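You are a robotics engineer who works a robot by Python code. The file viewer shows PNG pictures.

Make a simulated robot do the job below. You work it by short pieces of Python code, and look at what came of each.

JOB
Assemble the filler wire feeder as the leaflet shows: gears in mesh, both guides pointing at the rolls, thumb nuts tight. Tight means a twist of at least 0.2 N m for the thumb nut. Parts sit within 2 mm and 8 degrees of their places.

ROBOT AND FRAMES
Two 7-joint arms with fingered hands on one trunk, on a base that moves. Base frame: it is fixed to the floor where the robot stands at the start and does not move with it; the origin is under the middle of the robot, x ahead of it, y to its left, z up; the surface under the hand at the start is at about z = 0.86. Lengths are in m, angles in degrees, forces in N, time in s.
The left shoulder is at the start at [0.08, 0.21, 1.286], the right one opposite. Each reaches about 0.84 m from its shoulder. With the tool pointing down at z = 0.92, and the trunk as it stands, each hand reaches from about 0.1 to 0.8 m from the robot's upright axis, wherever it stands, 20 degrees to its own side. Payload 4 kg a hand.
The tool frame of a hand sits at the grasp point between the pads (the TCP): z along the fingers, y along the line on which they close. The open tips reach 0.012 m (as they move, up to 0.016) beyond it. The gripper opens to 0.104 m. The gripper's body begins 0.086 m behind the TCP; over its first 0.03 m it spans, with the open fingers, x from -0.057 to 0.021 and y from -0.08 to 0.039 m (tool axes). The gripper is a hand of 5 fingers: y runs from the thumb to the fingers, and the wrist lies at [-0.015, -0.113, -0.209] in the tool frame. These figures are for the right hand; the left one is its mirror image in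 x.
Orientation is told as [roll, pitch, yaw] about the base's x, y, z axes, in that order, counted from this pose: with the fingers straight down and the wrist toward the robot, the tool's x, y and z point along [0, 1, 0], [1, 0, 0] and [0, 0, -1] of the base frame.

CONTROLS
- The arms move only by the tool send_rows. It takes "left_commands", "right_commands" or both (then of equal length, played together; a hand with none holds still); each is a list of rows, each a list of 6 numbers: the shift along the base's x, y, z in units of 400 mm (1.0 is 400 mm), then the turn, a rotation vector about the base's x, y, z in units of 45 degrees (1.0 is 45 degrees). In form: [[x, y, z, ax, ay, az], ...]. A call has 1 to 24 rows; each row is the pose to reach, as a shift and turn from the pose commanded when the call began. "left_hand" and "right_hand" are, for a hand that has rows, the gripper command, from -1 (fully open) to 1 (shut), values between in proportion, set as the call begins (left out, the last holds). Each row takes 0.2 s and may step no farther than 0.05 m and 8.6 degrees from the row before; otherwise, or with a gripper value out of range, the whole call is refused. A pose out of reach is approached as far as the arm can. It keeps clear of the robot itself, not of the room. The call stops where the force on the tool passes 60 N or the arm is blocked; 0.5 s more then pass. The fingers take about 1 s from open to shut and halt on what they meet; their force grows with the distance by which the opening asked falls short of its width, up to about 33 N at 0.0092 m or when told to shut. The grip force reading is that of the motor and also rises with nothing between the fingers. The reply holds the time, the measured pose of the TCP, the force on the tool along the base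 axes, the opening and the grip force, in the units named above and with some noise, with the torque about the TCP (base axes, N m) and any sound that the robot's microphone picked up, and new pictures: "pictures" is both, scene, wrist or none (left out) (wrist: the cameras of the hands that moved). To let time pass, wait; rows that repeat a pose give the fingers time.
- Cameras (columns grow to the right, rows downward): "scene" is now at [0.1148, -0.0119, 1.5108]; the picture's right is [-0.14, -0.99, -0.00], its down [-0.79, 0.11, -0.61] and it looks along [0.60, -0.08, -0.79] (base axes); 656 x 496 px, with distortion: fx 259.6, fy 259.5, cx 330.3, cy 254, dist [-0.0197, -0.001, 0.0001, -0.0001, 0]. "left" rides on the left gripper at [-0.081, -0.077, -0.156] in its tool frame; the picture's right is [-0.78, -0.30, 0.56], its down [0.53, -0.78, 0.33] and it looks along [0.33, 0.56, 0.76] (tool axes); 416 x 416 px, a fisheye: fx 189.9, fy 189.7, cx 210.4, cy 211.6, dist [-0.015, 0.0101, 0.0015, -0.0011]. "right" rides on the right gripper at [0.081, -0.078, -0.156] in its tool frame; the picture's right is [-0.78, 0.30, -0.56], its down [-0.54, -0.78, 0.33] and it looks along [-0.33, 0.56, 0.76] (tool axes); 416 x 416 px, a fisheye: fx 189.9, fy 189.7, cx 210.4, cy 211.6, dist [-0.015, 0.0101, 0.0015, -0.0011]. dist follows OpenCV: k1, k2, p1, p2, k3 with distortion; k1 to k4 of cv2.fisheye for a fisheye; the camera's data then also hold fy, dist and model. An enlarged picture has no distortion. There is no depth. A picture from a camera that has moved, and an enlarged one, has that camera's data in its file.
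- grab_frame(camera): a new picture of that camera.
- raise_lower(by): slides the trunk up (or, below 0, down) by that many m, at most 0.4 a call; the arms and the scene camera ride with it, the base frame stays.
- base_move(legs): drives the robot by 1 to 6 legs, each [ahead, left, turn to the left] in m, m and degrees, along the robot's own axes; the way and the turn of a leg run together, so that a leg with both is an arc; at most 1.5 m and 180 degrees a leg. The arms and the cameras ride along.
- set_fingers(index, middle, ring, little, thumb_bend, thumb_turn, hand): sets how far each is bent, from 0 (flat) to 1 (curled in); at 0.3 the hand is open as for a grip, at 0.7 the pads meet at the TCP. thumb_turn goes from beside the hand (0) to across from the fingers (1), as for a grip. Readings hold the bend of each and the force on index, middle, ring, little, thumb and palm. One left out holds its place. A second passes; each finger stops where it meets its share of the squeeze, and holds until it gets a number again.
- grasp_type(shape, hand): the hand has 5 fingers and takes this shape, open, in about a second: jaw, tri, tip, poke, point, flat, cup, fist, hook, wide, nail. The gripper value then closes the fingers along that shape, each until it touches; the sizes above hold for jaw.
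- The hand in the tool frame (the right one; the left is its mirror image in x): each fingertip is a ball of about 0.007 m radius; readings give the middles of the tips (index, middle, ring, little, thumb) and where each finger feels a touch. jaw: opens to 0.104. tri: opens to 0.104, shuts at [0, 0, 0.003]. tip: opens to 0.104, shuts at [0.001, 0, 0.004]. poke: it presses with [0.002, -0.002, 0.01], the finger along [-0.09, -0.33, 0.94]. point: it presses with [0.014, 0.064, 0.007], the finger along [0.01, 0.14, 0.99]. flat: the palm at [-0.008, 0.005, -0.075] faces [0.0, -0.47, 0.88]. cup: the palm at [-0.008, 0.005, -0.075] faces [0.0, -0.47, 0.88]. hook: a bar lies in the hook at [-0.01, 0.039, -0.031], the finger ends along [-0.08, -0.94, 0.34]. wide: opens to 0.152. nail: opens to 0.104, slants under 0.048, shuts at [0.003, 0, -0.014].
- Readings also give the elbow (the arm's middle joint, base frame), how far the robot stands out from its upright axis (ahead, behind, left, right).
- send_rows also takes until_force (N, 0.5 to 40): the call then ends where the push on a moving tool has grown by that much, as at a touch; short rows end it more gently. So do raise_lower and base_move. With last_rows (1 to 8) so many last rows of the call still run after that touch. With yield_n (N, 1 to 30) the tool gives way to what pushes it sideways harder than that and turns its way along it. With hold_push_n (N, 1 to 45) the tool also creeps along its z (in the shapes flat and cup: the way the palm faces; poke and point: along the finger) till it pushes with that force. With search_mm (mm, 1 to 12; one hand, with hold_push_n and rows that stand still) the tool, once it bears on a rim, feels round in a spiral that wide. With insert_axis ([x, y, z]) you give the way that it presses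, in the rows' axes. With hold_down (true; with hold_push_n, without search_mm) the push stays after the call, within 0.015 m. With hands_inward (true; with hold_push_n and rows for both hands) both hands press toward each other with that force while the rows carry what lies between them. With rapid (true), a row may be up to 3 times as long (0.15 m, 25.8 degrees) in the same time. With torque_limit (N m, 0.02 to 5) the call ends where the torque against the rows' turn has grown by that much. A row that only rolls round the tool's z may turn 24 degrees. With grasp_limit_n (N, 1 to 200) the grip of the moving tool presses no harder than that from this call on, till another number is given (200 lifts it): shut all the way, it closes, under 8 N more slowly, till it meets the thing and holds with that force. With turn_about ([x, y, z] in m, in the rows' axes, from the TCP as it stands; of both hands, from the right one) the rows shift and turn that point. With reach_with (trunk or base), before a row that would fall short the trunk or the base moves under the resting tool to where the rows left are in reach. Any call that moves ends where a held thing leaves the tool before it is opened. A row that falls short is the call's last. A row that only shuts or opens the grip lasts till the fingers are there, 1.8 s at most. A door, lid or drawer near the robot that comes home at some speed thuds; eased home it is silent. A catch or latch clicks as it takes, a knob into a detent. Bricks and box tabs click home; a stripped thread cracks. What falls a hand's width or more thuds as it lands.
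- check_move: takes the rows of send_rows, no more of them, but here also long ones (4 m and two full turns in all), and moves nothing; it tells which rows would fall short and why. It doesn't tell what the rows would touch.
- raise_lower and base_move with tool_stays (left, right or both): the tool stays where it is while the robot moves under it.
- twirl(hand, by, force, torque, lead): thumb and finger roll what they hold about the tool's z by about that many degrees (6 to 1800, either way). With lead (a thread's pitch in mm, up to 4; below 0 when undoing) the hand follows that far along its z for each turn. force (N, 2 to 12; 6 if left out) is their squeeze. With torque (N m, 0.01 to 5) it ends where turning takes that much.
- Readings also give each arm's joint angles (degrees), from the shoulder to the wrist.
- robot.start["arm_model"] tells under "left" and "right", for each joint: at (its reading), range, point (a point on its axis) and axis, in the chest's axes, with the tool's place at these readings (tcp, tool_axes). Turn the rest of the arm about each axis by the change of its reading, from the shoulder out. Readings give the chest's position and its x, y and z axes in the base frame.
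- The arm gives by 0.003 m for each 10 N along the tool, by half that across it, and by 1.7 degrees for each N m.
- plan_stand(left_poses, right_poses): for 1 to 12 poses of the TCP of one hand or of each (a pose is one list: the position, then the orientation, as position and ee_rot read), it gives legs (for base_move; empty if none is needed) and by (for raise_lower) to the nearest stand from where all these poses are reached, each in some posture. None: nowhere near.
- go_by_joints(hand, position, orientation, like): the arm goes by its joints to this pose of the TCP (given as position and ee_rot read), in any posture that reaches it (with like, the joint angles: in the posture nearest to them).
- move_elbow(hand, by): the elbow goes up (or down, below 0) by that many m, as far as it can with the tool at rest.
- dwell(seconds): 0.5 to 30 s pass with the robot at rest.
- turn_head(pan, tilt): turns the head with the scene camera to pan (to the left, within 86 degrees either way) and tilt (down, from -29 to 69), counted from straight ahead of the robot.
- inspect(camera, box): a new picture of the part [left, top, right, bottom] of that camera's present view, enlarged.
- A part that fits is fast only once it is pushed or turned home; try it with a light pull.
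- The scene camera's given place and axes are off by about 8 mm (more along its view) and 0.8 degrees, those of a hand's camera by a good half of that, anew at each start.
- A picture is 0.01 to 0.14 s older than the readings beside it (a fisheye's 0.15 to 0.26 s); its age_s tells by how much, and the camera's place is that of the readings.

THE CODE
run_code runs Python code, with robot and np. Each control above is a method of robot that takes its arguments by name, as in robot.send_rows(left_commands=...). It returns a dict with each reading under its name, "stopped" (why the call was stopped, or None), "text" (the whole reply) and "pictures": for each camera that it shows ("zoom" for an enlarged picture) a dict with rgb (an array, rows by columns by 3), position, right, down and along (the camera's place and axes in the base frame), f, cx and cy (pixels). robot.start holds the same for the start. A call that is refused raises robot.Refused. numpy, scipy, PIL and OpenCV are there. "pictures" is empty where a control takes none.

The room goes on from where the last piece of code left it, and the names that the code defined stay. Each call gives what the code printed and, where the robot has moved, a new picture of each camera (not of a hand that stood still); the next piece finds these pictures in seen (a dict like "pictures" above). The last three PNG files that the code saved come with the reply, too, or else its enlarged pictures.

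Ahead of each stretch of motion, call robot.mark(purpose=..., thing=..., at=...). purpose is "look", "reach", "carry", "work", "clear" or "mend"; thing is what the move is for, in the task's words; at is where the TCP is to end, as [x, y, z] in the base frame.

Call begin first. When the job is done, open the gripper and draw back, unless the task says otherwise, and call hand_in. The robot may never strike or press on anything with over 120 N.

Request:
begin()

```text
The code runs in /workdir/runs/start0.
time: 0.0
left_position: [0.474, 0.1634, 1.0978]
left_ee_rot: [0.0, 0.1, 0.0]
left_contact_force: [-0.1, 0.2, 0.0]
left_wrist_torque: [0.01, -0.01, -0.02]
left_grip_width: 0.104
left_grip_force: 0.1
left_shape: jaw
left_bend: [0.3, 0.3, 0.3, 0.3, 0.3, 0.97]
left_finger forces: [0.1, 0.0, 0.1, 0.0, 0.1, 0.0]
left_fingertips: [[-0.0055, 0.0575, 0.0033], [0.0119, 0.0588, 0.0039], [0.0276, 0.0592, -0.0005], [0.0425, 0.0567, -0.0193], [0.0001, -0.0589, 0.0017]]
left_joint angles: [-13.7, 36.5, 8.6, 116.8, -9.0, -115.5, -1.6]
left_elbow: [0.2359, 0.167, 1.0313]
right_position: [0.5576, -0.2516, 1.2032]
right_ee_rot: [0.1, 0.1, 0.1]
right_contact_force: [0.4, -0.1, -0.2]
right_wrist_torque: [-0.01, 0.04, 0.01]
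right_grip_width: 0.1034
right_grip_force: 0.0
right_shape: jaw
right_bend: [0.3, 0.3, 0.3, 0.3, 0.3, 0.97]
right_finger forces: [0.0, 0.0, 0.0, 0.0, 0.0, 0.0]
right_fingertips: [[0.0057, 0.058, 0.0033], [-0.0109, 0.0589, 0.0041], [-0.0282, 0.0592, 0.0006], [-0.0431, 0.057, -0.0195], [0.0004, -0.0592, 0.0011]]
right_joint angles: [22.4, 65.1, -18.0, 92.4, 24.2, -115.4, 9.4]
right_elbow: [0.3219, -0.3147, 1.142]
trunk travel left (down, up): [-0.661, 0.179]
robot x, y, heading: [0.0025, -0.0032, 0.1]
stands out: [0.633, 0.27, 0.287, 0.379]
chest position: [0.0034, -0.0002, 1.2854]
chest axes: [[1.0, 0.0, -0.0028], [0.0, 1.0, 0.0005], [0.0028, -0.0005, 1.0]]
head pan, tilt: [-7.9, 52.3]
at 0 s; pictures: scene, right, left
```

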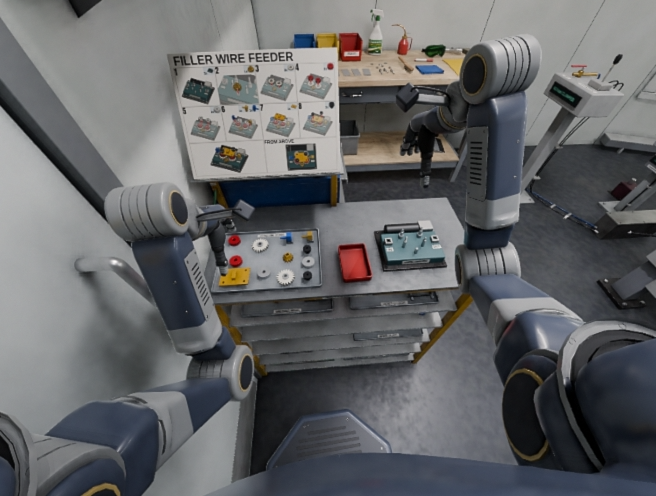

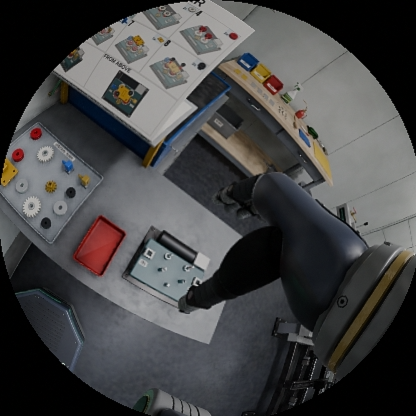

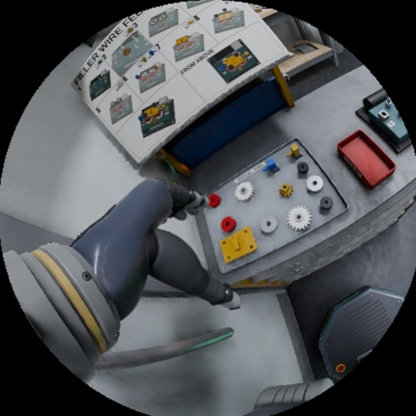

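```python
from PIL import Image
import cv2, json
print(robot.start.keys())
def save(p,name):
    Image.fromarray(p['rgb'] if isinstance(p,dict) else p).save(name)
r=robot.inspect(camera='scene',box=[160,45,345,185]); z=r['pictures']['zoom']; print(z['rgb'].shape, {k:v for k,v in z.items() if k!='rgb'}); save(z,'leaf.png')
r=robot.inspect(camera='scene',box=[205,215,335,300]); z=r['pictures']['zoom']; save(z,'tray.png')
r=robot.inspect(camera='scene',box=[365,205,460,280]); z=r['pictures']['zoom']; save(z,'base.png')
print(robot.start['arm_model'])
```

```text
dict_keys(['stopped', 'text', 'time', 'left_position', 'left_ee_rot', 'left_contact_force', 'left_wrist_torque', 'left_grip_width', 'left_grip_force', 'left_shape', 'left_bend', 'left_finger forces', 'left_fingertips', 'left_joint angles', 'left_elbow', 'right_position', 'right_ee_rot', 'right_contact_force', 'right_wrist_torque', 'right_grip_width', 'right_grip_force', 'right_shape', 'right_bend', 'right_finger forces', 'right_fingertips', 'right_joint angles', 'right_elbow', 'trunk travel left (down, up)', 'robot x, y, heading', 'stands out', 'chest position', 'chest axes', 'head pan, tilt', 'pictures', 'arm_model'])
(502, 656, 3) {'position': array([ 0.1148, -0.0119,  1.5108]), 'right': array([-1.373e-01, -9.905e-01, -1.000e-04]), 'down': array([-0.7859,  0.109 , -0.6086]), 'along': array([ 0.6029, -0.0835, -0.7934]), 'f': 897.8, 'cx': 603.7, 'cy': 740.6, 'age_s': 0.033}
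{'left': {'at': [-13.73, 36.5, 8.63, 116.78, -9.04, -115.46, -1.59], 'range': [[-107.0, 107.0], [-66.0, 124.0], [-147.0, 147.0], [2.0, 147.0], [-164.0, 164.0], [-115.0, 115.0], [-172.0, 172.0]], 'point': [[0.0762, 0.2107, 0.0702], [0.0764, 0.2106, 0.0002], [0.1286, 0.1979, -0.072], [0.2343, 0.169, -0.2522], [0.2606, 0.1744, -0.1579], [0.3541, 0.1797, 0.0233], [0.3965, 0.1796, -0.0324]], 'axis': [[-0.0028, 0.0005, 1.0], [-0.2374, -0.9714, -0.0002], [-0.5801, 0.1416, 0.8022], [-0.1177, -0.989, 0.0894], [-0.4583, -0.0258, -0.8884], [0.0222, -0.9996, 0.0176], [-0.6053, 0.0006, 0.796]], 'slides': [False, False, False, False, False, False, False], 'tcp': [0.4685, 0.1645, -0.1854], 'tool_axes': [[-0.0001, 1.0, -0.0008], [1.0, 0.0001, 0.0043], [0.0043, -0.0008, -1.0]]}, 'right': {'at': [22.44, 65.08, -17.96, 92.44, 24.22, -115.4, 9.39], 'range': [[-107.0, 107.0], [-66.0, 124.0], [-147.0, 147.0], [2.0, 147.0], [-164.0, 164.0], [-115.0, 115.0], [-172.0, 172.0]], 'point': [[0.0762, -0.2093, 0.0704], [0.0764, -0.2094, 0.0004], [0.1519, -0.2405, -0.0373], [0.3185, -0.3159, -0.1425], [0.3445, -0.295, -0.0503], [0.4362, -0.265, 0.1294], [0.4786, -0.2649, 0.0737]], 'axis': [[0.0028, -0.0005, -1.0], [-0.3817, -0.9243, -0.0006], [0.8394, -0.3463, -0.4188], [-0.2437, -0.9287, 0.2794], [0.4496, 0.1471, 0.881], [0.1303, -0.9866, 0.0982], [0.6054, 0.0007, -0.7959]], 'slides': [False, False, False, False, False, False, False], 'tcp': [0.5506, -0.2498, -0.0793], 'tool_axes': [[-0.0004, 1.0, 0.0006], [1.0, 0.0004, 0.0045], [0.0045, 0.0006, -1.0]]}}
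at 0 s; pictures: leaf.png, tray.png, base.png
```

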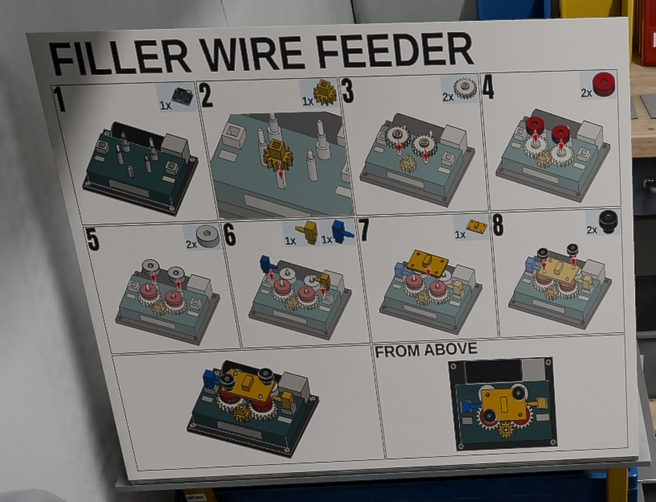

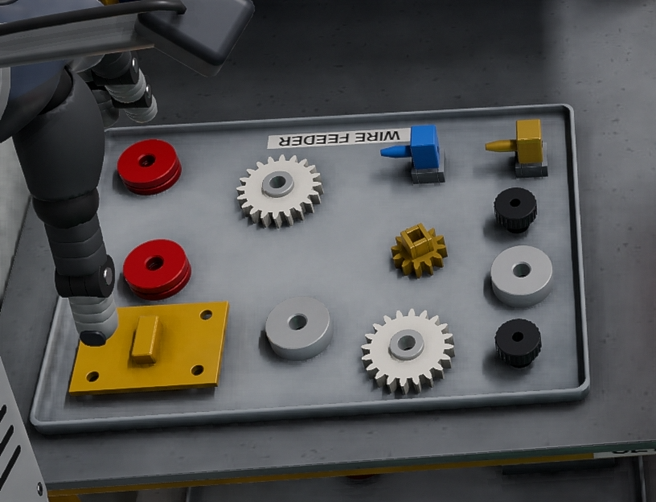

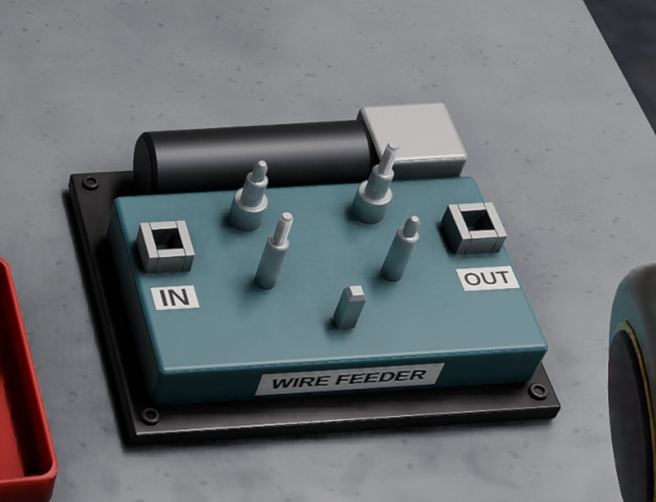

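```python
def zoom(cam,box,name=None):
    z=robot.inspect(camera=cam,box=[int(b) for b in box])['pictures']['zoom']
    if name: save(z,name)
    return z
a=[zoom('scene',b)['rgb'] for b in ([172,64,222,108],[214,62,264,106],[253,60,303,104],[291,58,341,102])]
def grid(ims,nc,name):
    h=max(i.shape[0] for i in ims); w=max(i.shape[1] for i in ims)
    nr=(len(ims)+nc-1)//nc
    G=np.zeros((nr*h,nc*w,3),np.uint8)
    for k,i in enumerate(ims):
        G[(k//nc)*h:(k//nc)*h+i.shape[0],(k%nc)*w:(k%nc)*w+i.shape[1]]=i
    Image.fromarray(G).save(name)
grid(a,2,'l1.png')
a=[zoom('scene',b)['rgb'] for b in ([180,102,228,144],[218,100,266,142],[255,98,303,140],[291,96,339,138])]
grid(a,2,'l2.png')
a=[zoom('scene',b)['rgb'] for b in ([205,138,255,178],[278,136,328,176])]
grid(a,2,'l3.png')
```

```text
at 0 s; pictures: l1.png, l2.png, l3.png
```

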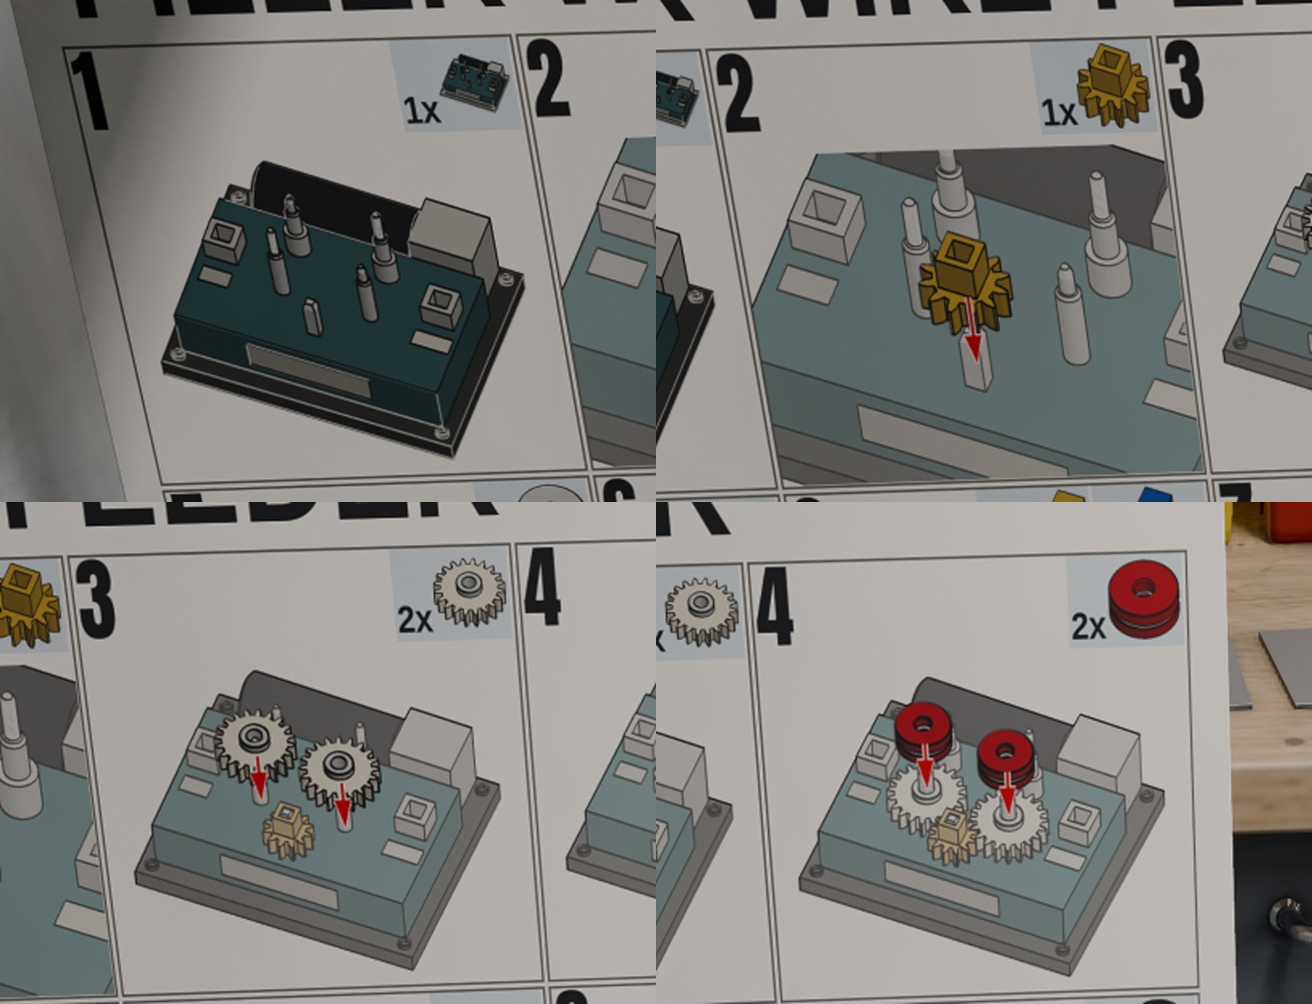

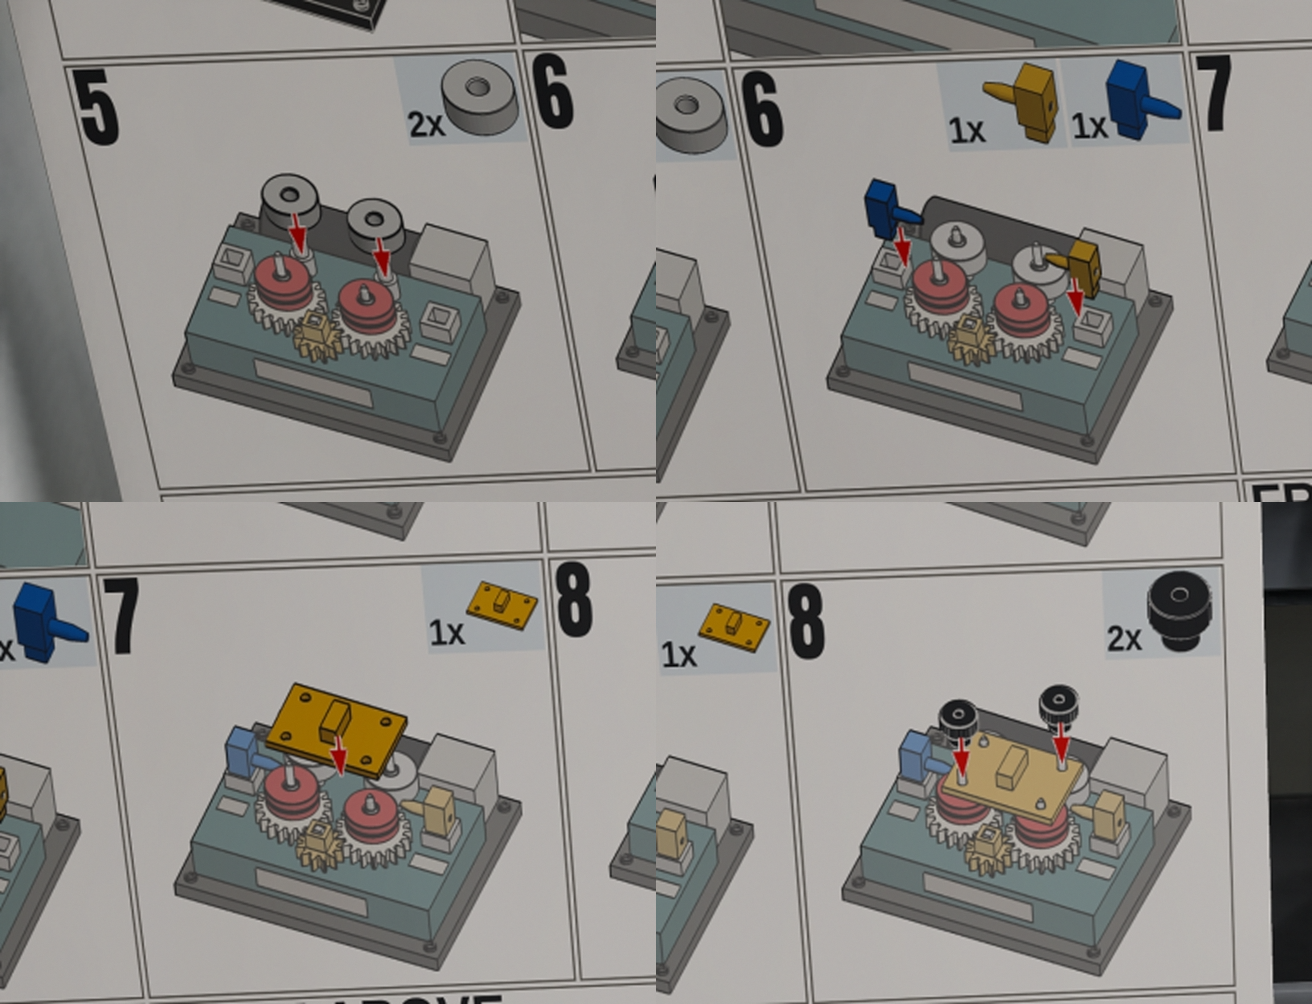

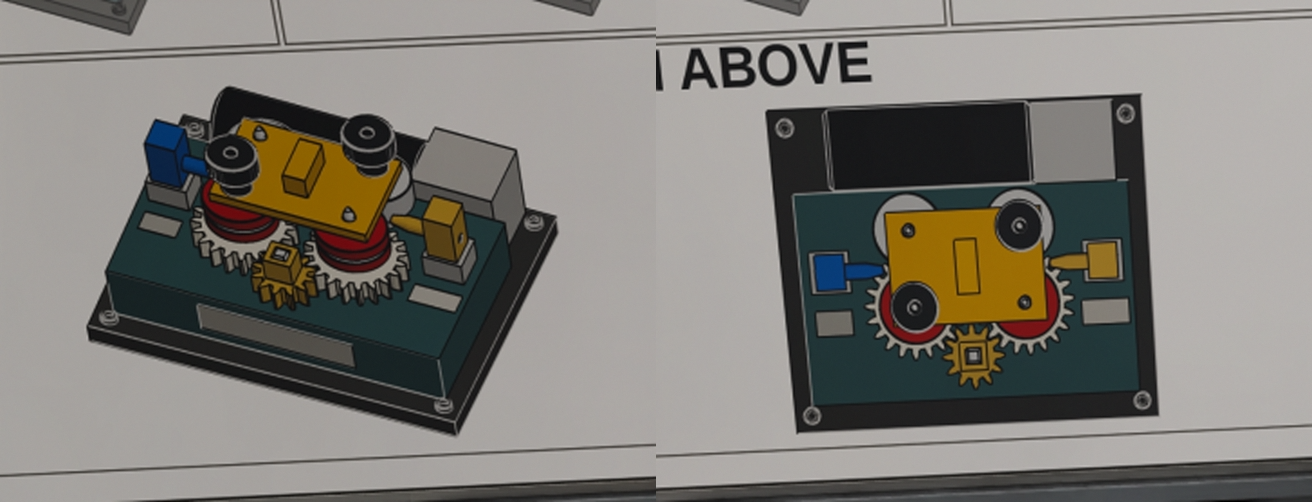

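```python
Z={}
for k,b in dict(t1=[212,228,268,270],t2=[270,225,326,267],t3=[212,255,268,297],t4=[270,252,326,294]).items():
    Z[k]=zoom('scene',b)
grid([Z[k]['rgb'] for k in ('t1','t2','t3','t4')],2,'a.png')
Z['b']=zoom('scene',[382,220,444,266])
Image.fromarray(Z['b']['rgb']).resize((1312,1004),Image.LANCZOS).save('b.png')
for k in Z: print(k,{a:v for a,v in Z[k].items() if a!='rgb'},Z[k]['rgb'].shape)
a=[zoom('left',[190,120,350,280]),zoom('right',[110,205,230,325]),zoom('right',[0,115,130,245])]
Z['l0'],Z['r0'],Z['r1']=a
grid([x['rgb'] for x in a],3,'c.png')
print({a:v for a,v in robot.start['pictures']['left'].items() if a!='rgb'})
print({a:v for a,v in Z['l0'].items() if a!='rgb'},Z['l0']['rgb'].shape)
```

```text
t1 {'position': array([ 0.1148, -0.0119,  1.5108]), 'right': array([-1.373e-01, -9.905e-01, -1.000e-04]), 'down': array([-0.7859,  0.109 , -0.6086]), 'along': array([ 0.6029, -0.0835, -0.7934]), 'f': 3016.6, 'cx': 1380.5, 'cy': 309.6, 'age_s': 0.033} (502, 656, 3)
t2 {'position': array([ 0.1148, -0.0119,  1.5108]), 'right': array([-1.373e-01, -9.905e-01, -1.000e-04]), 'down': array([-0.7859,  0.109 , -0.6086]), 'along': array([ 0.6029, -0.0835, -0.7934]), 'f': 3035.5, 'cx': 706.4, 'cy': 344.5, 'age_s': 0.033} (502, 656, 3)
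t3 {'position': array([ 0.1148, -0.0119,  1.5108]), 'right': array([-1.373e-01, -9.905e-01, -1.000e-04]), 'down': array([-0.7859,  0.109 , -0.6086]), 'along': array([ 0.6029, -0.0835, -0.7934]), 'f': 3011.9, 'cx': 1379.4, 'cy': -5.7, 'age_s': 0.033} (502, 656, 3)
t4 {'position': array([ 0.1148, -0.0119,  1.5108]), 'right': array([-1.373e-01, -9.905e-01, -1.000e-04]), 'down': array([-0.7859,  0.109 , -0.6086]), 'along': array([ 0.6029, -0.0835, -0.7934]), 'f': 3035.5, 'cx': 706.4, 'cy': 28.3, 'age_s': 0.033} (502, 656, 3)
b {'position': array([ 0.1148, -0.0119,  1.5108]), 'right': array([-1.373e-01, -9.905e-01, -1.000e-04]), 'down': array([-0.7859,  0.109 , -0.6086]), 'along': array([ 0.6029, -0.0835, -0.7934]), 'f': 2727.3, 'cx': -544.1, 'cy': 366.8, 'age_s': 0.033} (502, 656, 3)
{'position': array([0.3983, 0.0822, 1.2535]), 'right': array([-0.2979, -0.776 , -0.556 ]), 'down': array([-0.7775,  0.5351, -0.3302]), 'along': array([ 0.5537,  0.334 , -0.7627]), 'f': 189.9, 'cx': 210.4, 'cy': 211.6, 'fy': 189.7, 'dist': array([-0.015 ,  0.0101,  0.0015, -0.0011]), 'model': 'fisheye', 'age_s': 0.208}
{'position': array([0.3983, 0.0822, 1.2535]), 'right': array([-0.2979, -0.776 , -0.556 ]), 'down': array([-0.7775,  0.5351, -0.3302]), 'along': array([ 0.5537,  0.334 , -0.7627]), 'f': 363.4, 'cx': 43.9, 'cy': 243.1, 'age_s': 0.208} (416, 416, 3)
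at 0 s; pictures: a.png, b.png, c.png
```

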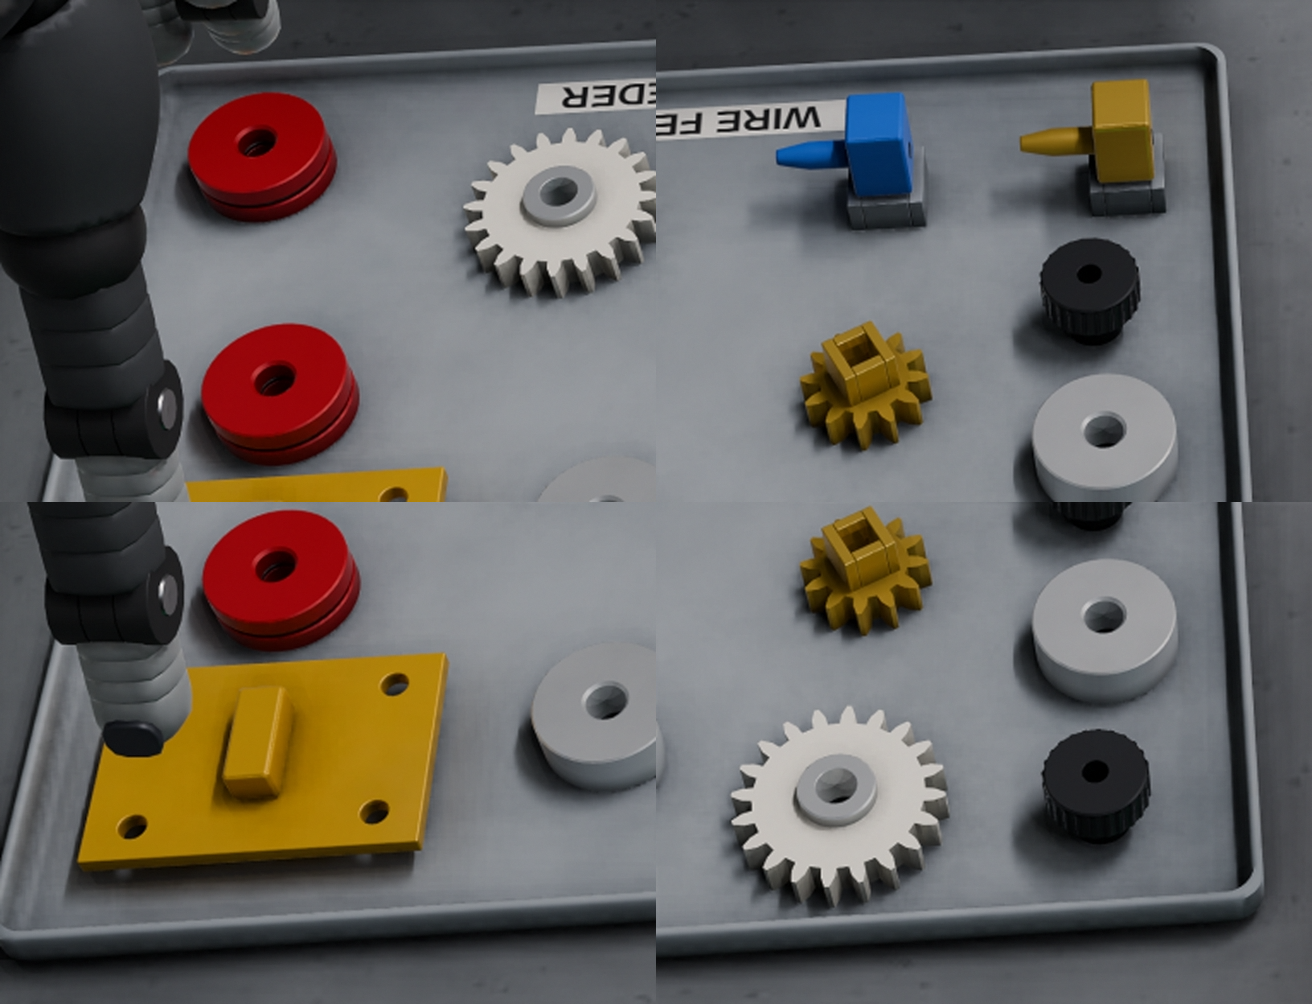

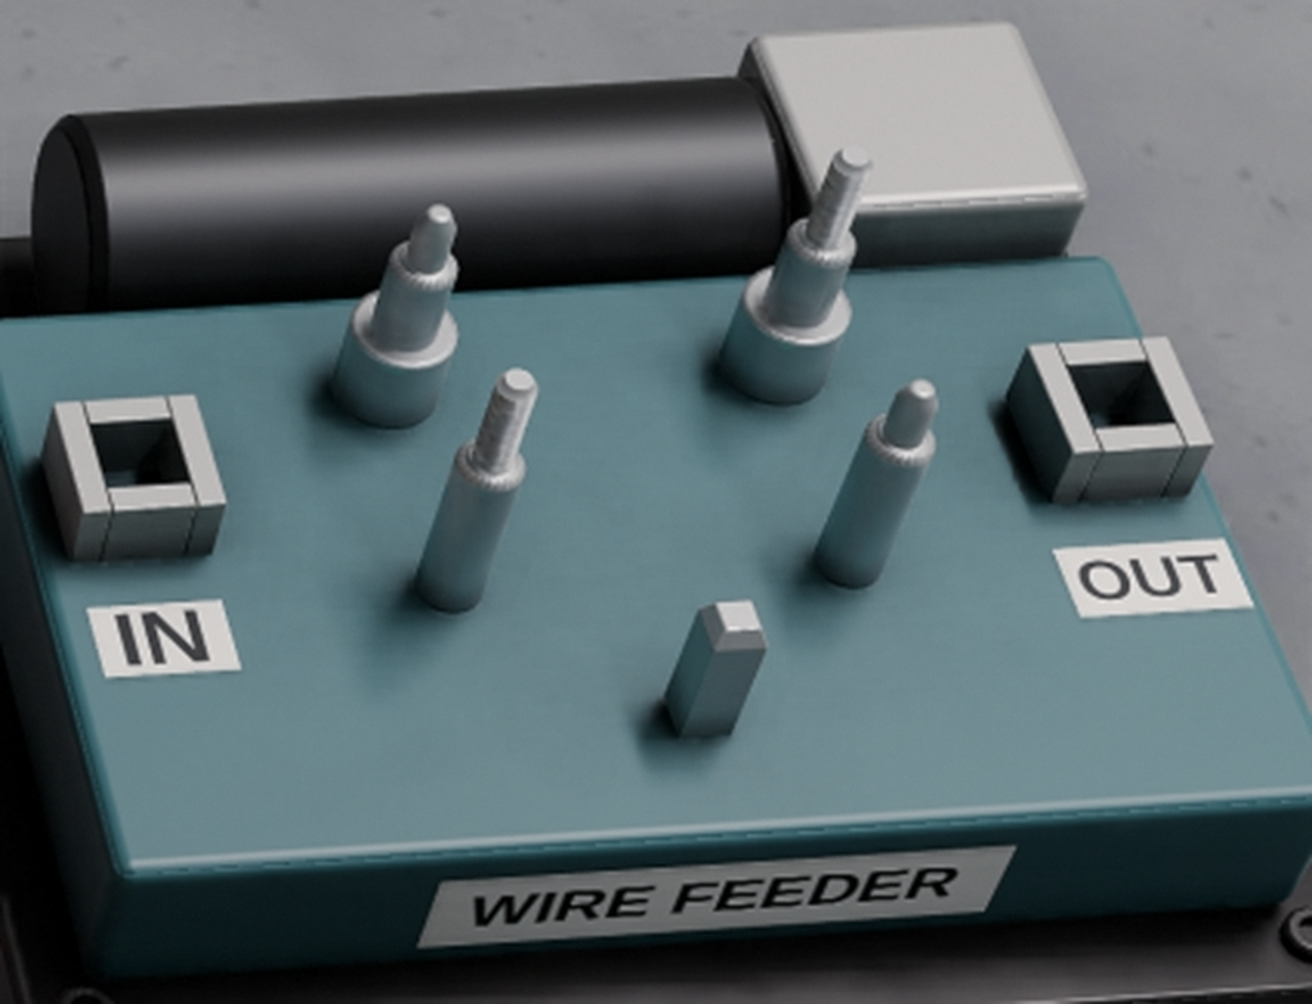

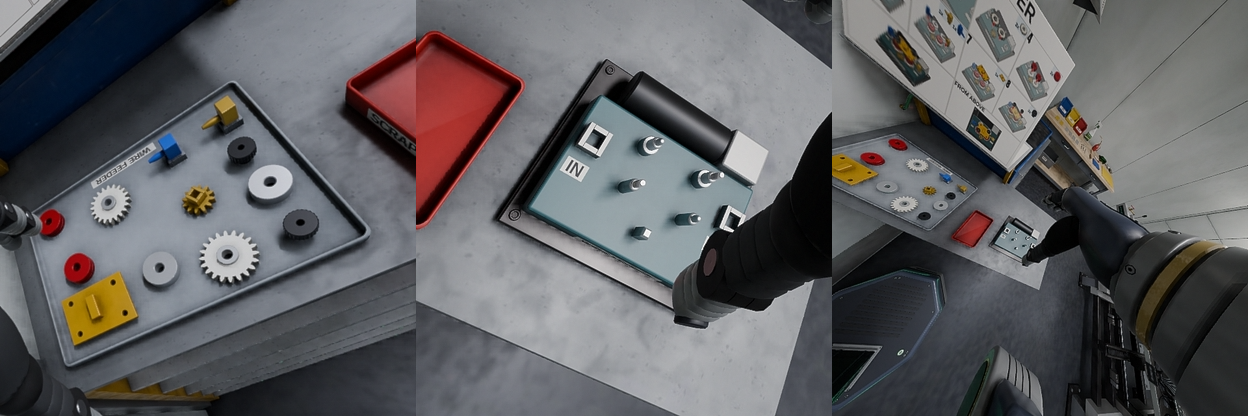

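```python
def ray(p,u,v):
    d=p['along']+p['right']*(u-p['cx'])/p['f']+p['down']*(v-p['cy'])/p['f']
    return d/np.linalg.norm(d)
def onz(p,u,v,z):
    d=ray(p,u,v); return p['position']+d*(z-p['position'][2])/d[2]
def proj(p,X):
    X=np.asarray(X,float)-p['position']
    w=X@p['along']; return np.stack([p['cx']+p['f']*(X@p['right'])/w,p['cy']+p['f']*(X@p['down'])/w],-1)
def tri(obs):
    A=np.zeros((3,3));b=np.zeros(3)
    for p,u,v in obs:
        d=ray(p,u,v);M=np.eye(3)-np.outer(d,d);A+=M;b+=M@p['position']
    X=np.linalg.solve(A,b)
    return X,[float(np.linalg.norm(np.cross(X-p['position'],ray(p,u,v)))) for p,u,v in obs]
def up(p,k=2):
    return np.array(Image.fromarray(p['rgb']).resize((p['rgb'].shape[1]*k,p['rgb'].shape[0]*k),Image.LANCZOS))
Z['r2']=zoom('right',[135,238,205,308]); save(up(Z['r2'],3),'a.png')
Z['l1']=zoom('left',[262,140,337,215]); Z['l2']=zoom('left',[205,175,285,255]); Z['l3']=zoom('left',[255,175,335,255])
grid([up(Z[k]) for k in ('l1','l2')],2,'b.png')
Z['r3']=zoom('right',[15,150,100,235]); 
grid([up(Z[k]) for k in ('l3','r3')],2,'c.png')
```

```text
at 0 s; pictures: a.png, b.png, c.png
```

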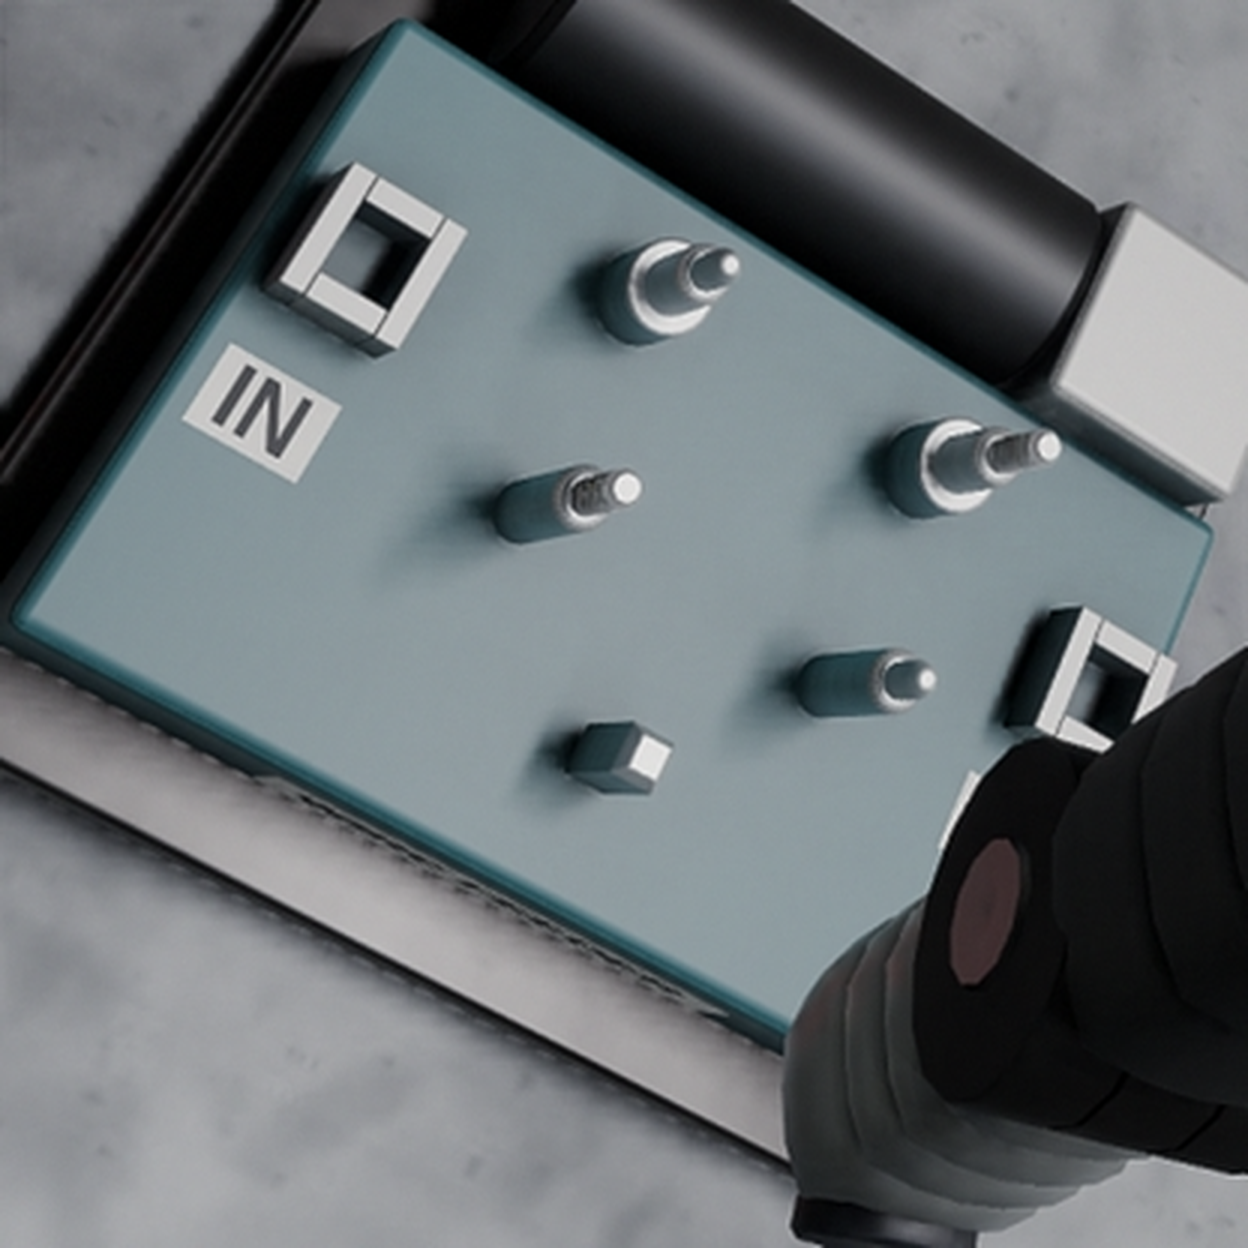

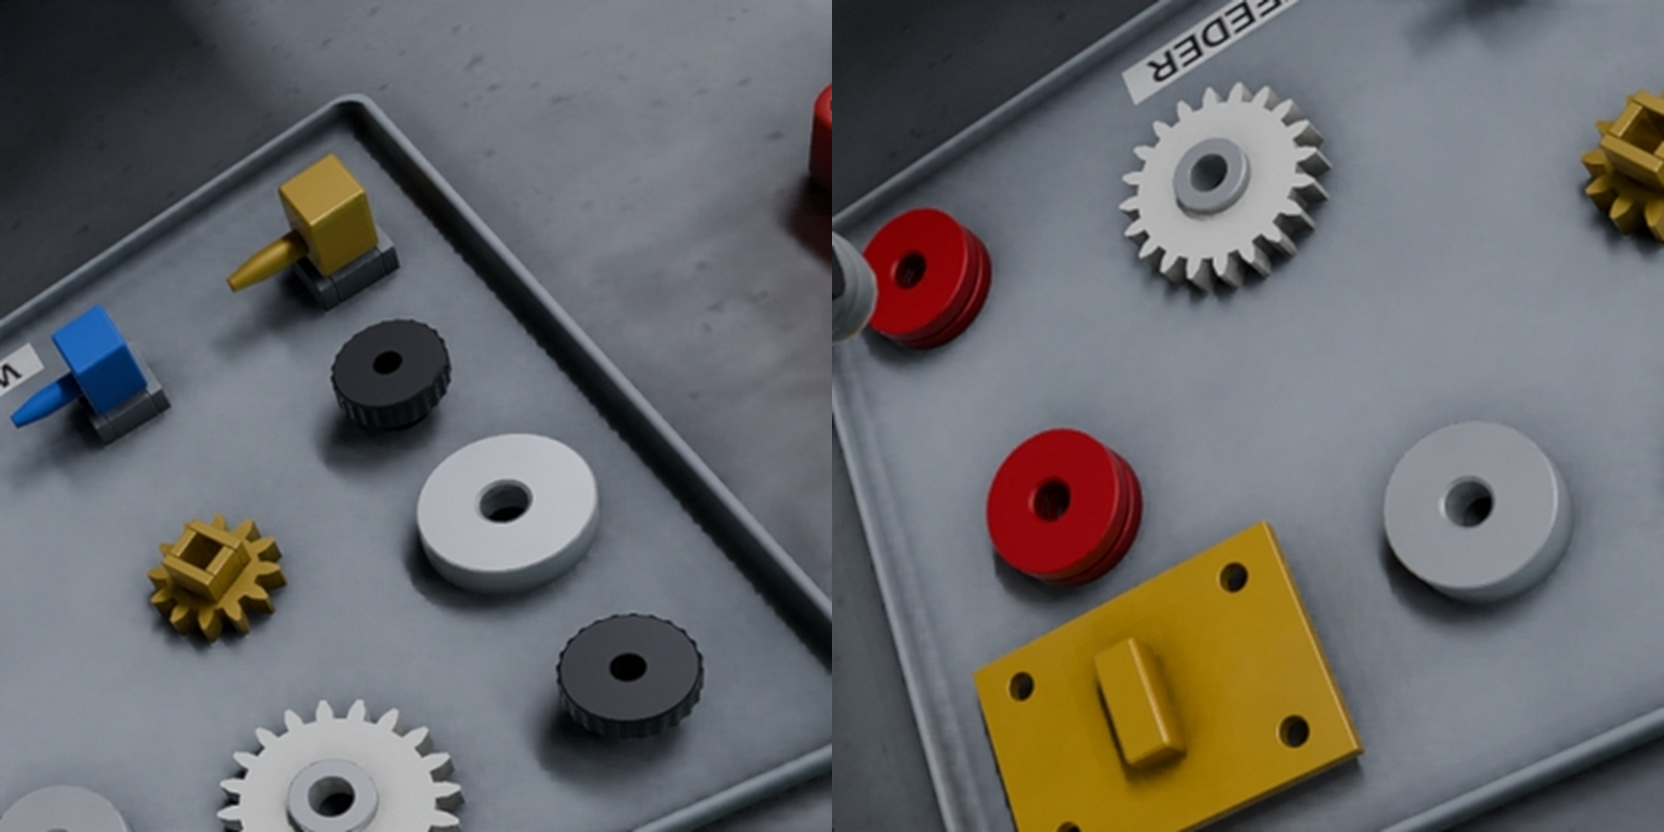

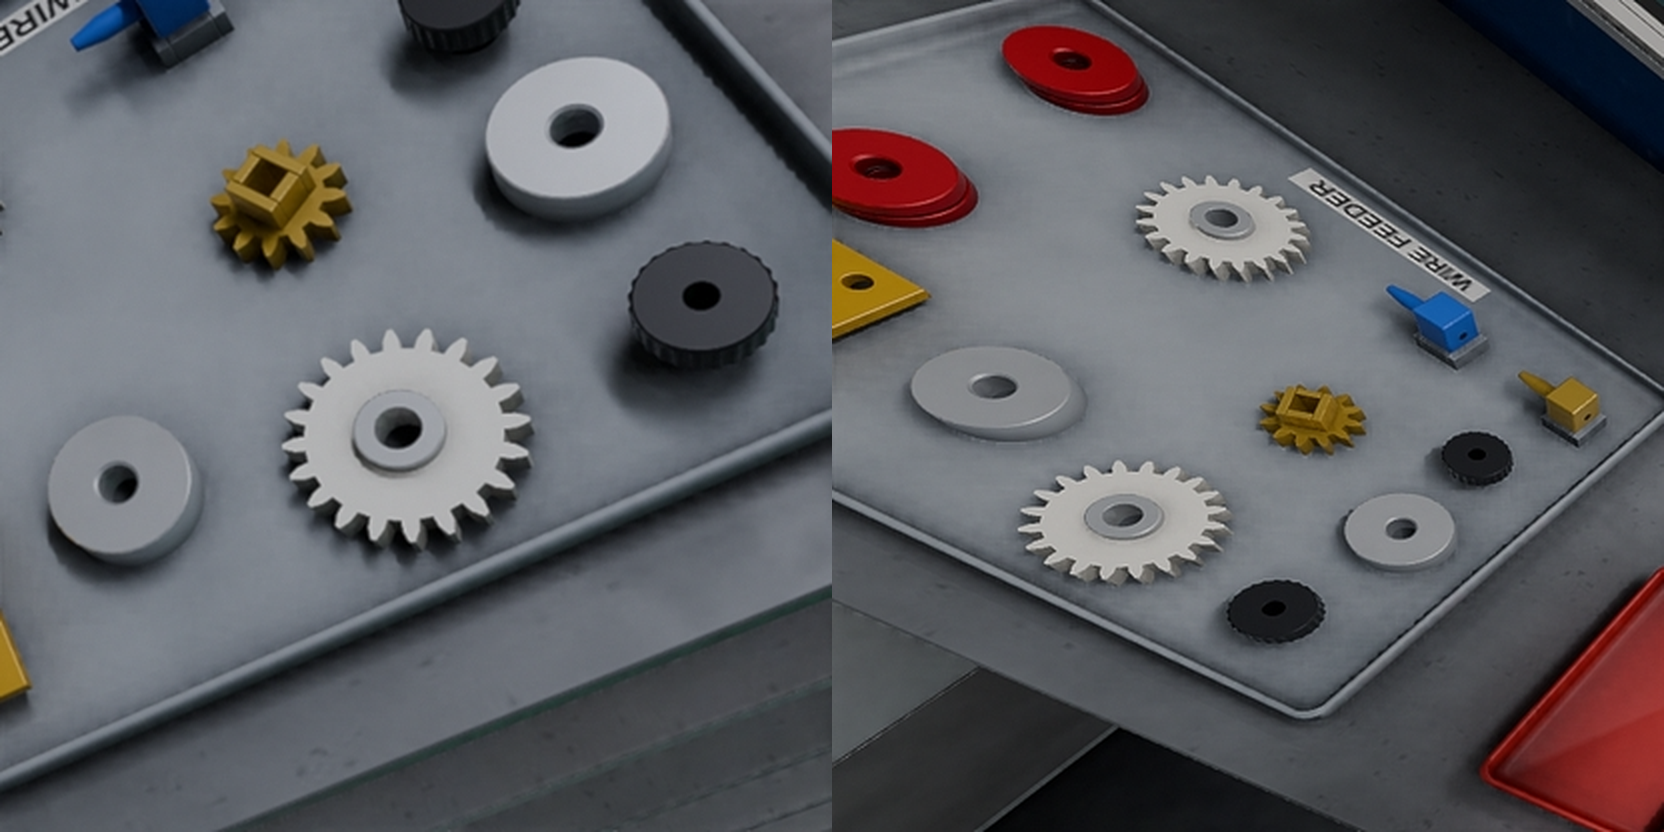

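```python
from scipy.optimize import least_squares
from scipy.spatial.transform import Rotation as Rot
OBS=[]  # (cam, pic, name, u, v)
def addobs(cam,p,k,off,d,sig=0.7):
    for n,(u,v) in d.items():
        OBS.append((cam,p,n,(u-off[0]+.5)/k-.5,(v-off[1]+.5)/k-.5,sig))
addobs('scene',Z['b'],2,(0,0),dict(FL=(517,380),RL=(439,213),RR=(852,157),FR=(922,388),SQ=(736,616),iRL=(55,402),iRR=(196,395),iFR=(225,504),iFL=(80,514),oRL=(1029,345),oRR=(1168,337),oFR=(1215,445),oFL=(1073,452),lRL=(87,607),lRR=(225,599),lFR=(241,669),lFL=(105,678)))
addobs('right',Z['r2'],3,(0,0),dict(FL=(626,487),RL=(729,264),RR=(1047,446),FR=(927,679),SQ=(651,758),iRL=(356,163),iRR=(467,232),iFR=(394,348),iFL=(279,280),oRL=(1086,607),oRR=(1177,661),oFL=(1030,728),lRL=(231,343),lRR=(342,408),lFR=(296,484),lFL=(183,418)))
addobs('scene',Z['t1'],1,(0,0),dict(red1=(258,141),red2=(274,379),gear1=(559,191)),1)
addobs('scene',Z['t2'],1,(656,0),dict(pin=(861,350),nut1=(1089,273),grey2=(1104,429),blue=(876,116),yel=(1121,102),bluet=(778,156),yelt=(1021,143)),1)
addobs('scene',Z['t3'],1,(0,502),dict(cRR=(394,684),cFR=(374,812),grey1=(604,700),kRR=(446,654),kFR=(422,843)),1)
addobs('scene',Z['t4'],1,(656,502),dict(gear2=(836,785),nut2=(1095,771)),1)
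addobs('left',Z['l1'],2,(0,0),dict(yel=(321,187),blue=(89,337),nut1=(387,362),grey2=(504,500),nut2=(628,667),pin=(201,549),gear2=(331,796),bluet=(14,421),yelt=(231,285)))
addobs('left',Z['l2'],2,(832,0),dict(red1=(909,270),red2=(1050,498),gear1=(1208,171),grey1=(1466,501),cRR=(1233,577),cFR=(1294,731),kRR=(1266,521),kFR=(1361,748)))
addobs('right',Z['r3'],2,(832,0),dict(red1=(1072,60),red2=(878,167),gear1=(1220,217),grey1=(993,386),gear2=(1121,514),nut2=(1273,608),grey2=(1401,528),nut1=(1477,454),pin=(1304,405),blue=(1443,307),yel=(1572,391),cRR=(855,282)))
def corr(p,c):
    # c: 3 shifts (m), 3 rotations (rad) in the camera's own axes
    R=np.stack([p['right'],p['down'],p['along']],1)
    U,_,Vt=np.linalg.svd(R);R=U@Vt
    R2=R@Rot.from_rotvec(c[3:6]).as_matrix()
    q=dict(p);q['position']=p['position']+R@c[:3];q['right'],q['down'],q['along']=R2.T
    return q
CAMS=['scene','left','right']
PRI={'scene':[.005,.005,.008]+[np.radians(.5)]*3,'left':[.003]*3+[np.radians(.3)]*3,'right':[.003]*3+[np.radians(.3)]*3}
def ba(OBS,verbose=True):
    names=[n for n in dict.fromkeys(o[2] for o in OBS) if sum(o[2]==n for o in OBS)>1]
    O=[o for o in OBS if o[2] in names]
    X0=np.array([tri([(o[1],o[3],o[4]) for o in O if o[2]==n])[0] for n in names])
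    def f(x):
        C={c:x[6*i:6*i+6] for i,c in enumerate(CAMS)};X=x[18:].reshape(-1,3)
        cache={};r=[]
        for cam,p,n,u,v,s in O:
            if id(p) not in cache: cache[id(p)]=corr(p,C[cam])
            r+=list((proj(cache[id(p)],X[names.index(n)])-[u,v])/s)
        for c in CAMS: r+=list(C[c]/PRI[c])
        return np.array(r)
    s=least_squares(f,np.r_[np.zeros(18),X0.ravel()],x_scale=0.001,loss='soft_l1')
    C={c:s.x[6*i:6*i+6] for i,c in enumerate(CAMS)};X=dict(zip(names,s.x[18:].reshape(-1,3)))
    cov=np.linalg.inv(s.jac.T@s.jac);sd=np.sqrt(np.diag(cov))
    if verbose:
        r=f(s.x)[:2*len(O)];print('rms',np.sqrt(np.mean(r**2)),'max',abs(r).max())
        for i,c in enumerate(CAMS): print(c,(C[c][:3]*1e3).round(1),np.degrees(C[c][3:]).round(2),'sd',(sd[6*i:6*i+3]*1e3).round(1),np.degrees(sd[6*i+3:6*i+6]).round(2))
        for i,n in enumerate(names): print(n,(X[n]*1e3).round(1),(sd[18+3*i:21+3*i]*1e3).round(1))
    return C,X
np.set_printoptions(suppress=True,linewidth=160)
C,X=ba(OBS)
```

```text
rms 0.4548357246488433 max 2.7936233706789237
scene [ -3.6   1.1 -13.9] [ 0.27 -0.08  0.02] sd [3.2 3.6 7.3] [0.29 0.29 0.24]
left [-0.4 -1.8 -4. ] [ 0.06 -0.39  0.02] sd [2.6 3.  5.3] [0.25 0.36 0.23]
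right [-1.9  0.4  6.8] [-0.4   0.11 -0.3 ] sd [3.6 2.5 5.2] [0.37 0.27 0.26]
FL [ 575.5 -296.8  950. ] [5.7 6.  9.4]
RL [ 613.5 -299.1  943.4] [6.3 6.1 9.6]
RR [ 609.9 -358.   950.3] [6.3 7.1 9.5]
FR [ 571.4 -356.   943.6] [5.8 7.  9.5]
SQ [ 547.5 -325.   927.1] [5.4 6.5 9.8]
iRL [ 608.5 -245.4  916.2] [ 6.3  5.2 10.1]
iRR [ 606.8 -266.1  916.3] [ 6.3  5.6 10.1]
iFR [ 586.2 -264.6  915.9] [ 6.   5.5 10. ]
iFL [ 588.  -243.8  915. ] [ 6.   5.2 10.1]
oRL [ 599.3 -391.3  916.4] [ 6.3  7.7 10.2]
oRR [ 598.4 -412.5  915.8] [ 6.3  8.1 10.2]
oFL [ 577.2 -388.8  917.8] [ 6.   7.7 10.1]
lRL [ 578.9 -244.   904.6] [ 5.9  5.2 10.2]
lRR [ 577.3 -264.1  905. ] [ 5.9  5.5 10.2]
lFR [ 564.8 -263.1  904.4] [ 5.7  5.5 10.2]
lFL [ 566.4 -243.4  903.7] [ 5.7  5.2 10.2]
red1 [702.4 231.  878.5] [ 8.1  6.6 11.3]
red2 [616.7 219.3 878.5] [ 6.6  6.3 11.2]
gear1 [670.6 145.8 880.3] [ 7.4  5.1 11.1]
pin [608.2  58.  888.5] [ 6.3  3.8 10.7]
nut1 [625.8  -3.7 888.6] [ 6.6  3.3 10.7]
grey2 [579.2  -3.3 880.8] [ 5.8  3.3 10.8]
blue [678.1  49.4 902.3] [ 7.5  3.8 10.5]
yel [673.6 -17.5 902.7] [ 7.4  3.3 10.5]
bluet [679.8  78.2 888.1] [ 7.9  4.1 11.2]
yelt [674.9  11.2 888.5] [ 7.6  3.5 10.9]
cRR [573.1 185.3 879.2] [ 5.9  5.6 11.1]
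cFR [534.  187.6 880.3] [ 5.3  5.6 11. ]
grey1 [560.  131.4 880.2] [ 5.6  4.7 10.9]
kRR [580.2 172.3 880.3] [ 6.   5.4 11.1]
kFR [524.2 175.9 878.9] [ 5.2  5.4 11. ]
gear2 [535.5  67.8 881.2] [ 5.2  3.8 10.8]
nut2 [525.5   3.1 889.1] [ 5.1  3.2 10.6]
at 0 s; pictures: none, as the robot has not moved
```

```python
S=robot.start['pictures']['scene']
def und(p,u,v):
    K=np.array([[p['f'],0,p['cx']],[0,p['fy'],p['cy']],[0,0,1]])
    if p.get('model')=='fisheye':
        xy=cv2.fisheye.undistortPoints(np.array([[[u,v]]],float),K,np.array(p['dist'],float))[0,0]
    else: xy=cv2.undistortPoints(np.array([[[u,v]]],float),K,np.array(p['dist'],float))[0,0]
    return p['cx']+xy[0]*p['f'],p['cy']+xy[1]*p['f']
for n,u,v,z in [('topFL',215,305,.86),('topFR',455,288,.86),('legL',260,377,0),('legR',413,362,0),('basefront',335,410,.25),('basefront',335,410,.15),('wallfoot',248,470,0),('wallfoot',258,385,0),('board bottom',195,180,.98),('board bottom',340,172,.98)]:
    print(n,onz(S,*und(S,u,v),z).round(3))
L=robot.start['pictures']['left'];Rr=robot.start['pictures']['right']
print('board BR',tri([(S,*und(S,341,173)),(L,*und(L,291,55))]))
print('board BL',tri([(S,*und(S,193,180)),(L,*und(L,138,166))]))
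print('rail',tri([(S,*und(S,80,264)),(L,*und(L,231,332))]))
for hand in ('right','left'):
    poses=[[.702,.231,.88,0,0,0],[.55,.21,.89,0,0,86],[.678,.049,.9,0,0,86],[.597,-.255,.94,0,0,-94],[.588,-.40,.94,0,0,-4],[.61,-.358,.96,0,0,0],[.575,-.297,.91,0,0,-45],[.571,-.356,.91,0,0,40],[.525,0,.89,0,0,0]]
    r=robot.plan_stand(**{hand+'_poses':poses});print(hand,r['text'])
save(zoom('scene',[200,280,480,496]),'a.png'); save(zoom('scene',[0,100,260,400]),'b.png')
```

```text
topFL [0.477 0.259 0.86 ]
topFR [ 0.437 -0.42   0.86 ]
legL [0.485 0.32  0.   ]
legR [ 0.446 -0.524  0.   ]
basefront [ 0.25  -0.051  0.25 ]
basefront [ 0.261 -0.054  0.15 ]
wallfoot [0.094 0.367 0.   ]
wallfoot [0.446 0.33  0.   ]
board bottom [0.888 0.336 0.98 ]
board bottom [ 0.863 -0.149  0.98 ]
board BR (array([ 0.74693912, -0.12982261,  1.06124055]), [0.002238754173633073, 0.002238754173633101])
board BL (array([0.7270262 , 0.27147576, 1.08792392]), [0.003373268078696689, 0.003373268078696695])
rail (array([0.35848957, 0.18526408, 1.23028354]), [0.08517198693015601, 0.08517198693015608])
right legs: [[0.15, 0.0, 0.0], [0.0, 0.0, 30.0]]
by: 0.0
left legs: [[0.15, -0.225, 0.0]]
by: -0.1
at 0 s; pictures: scene, a.png, b.png
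```

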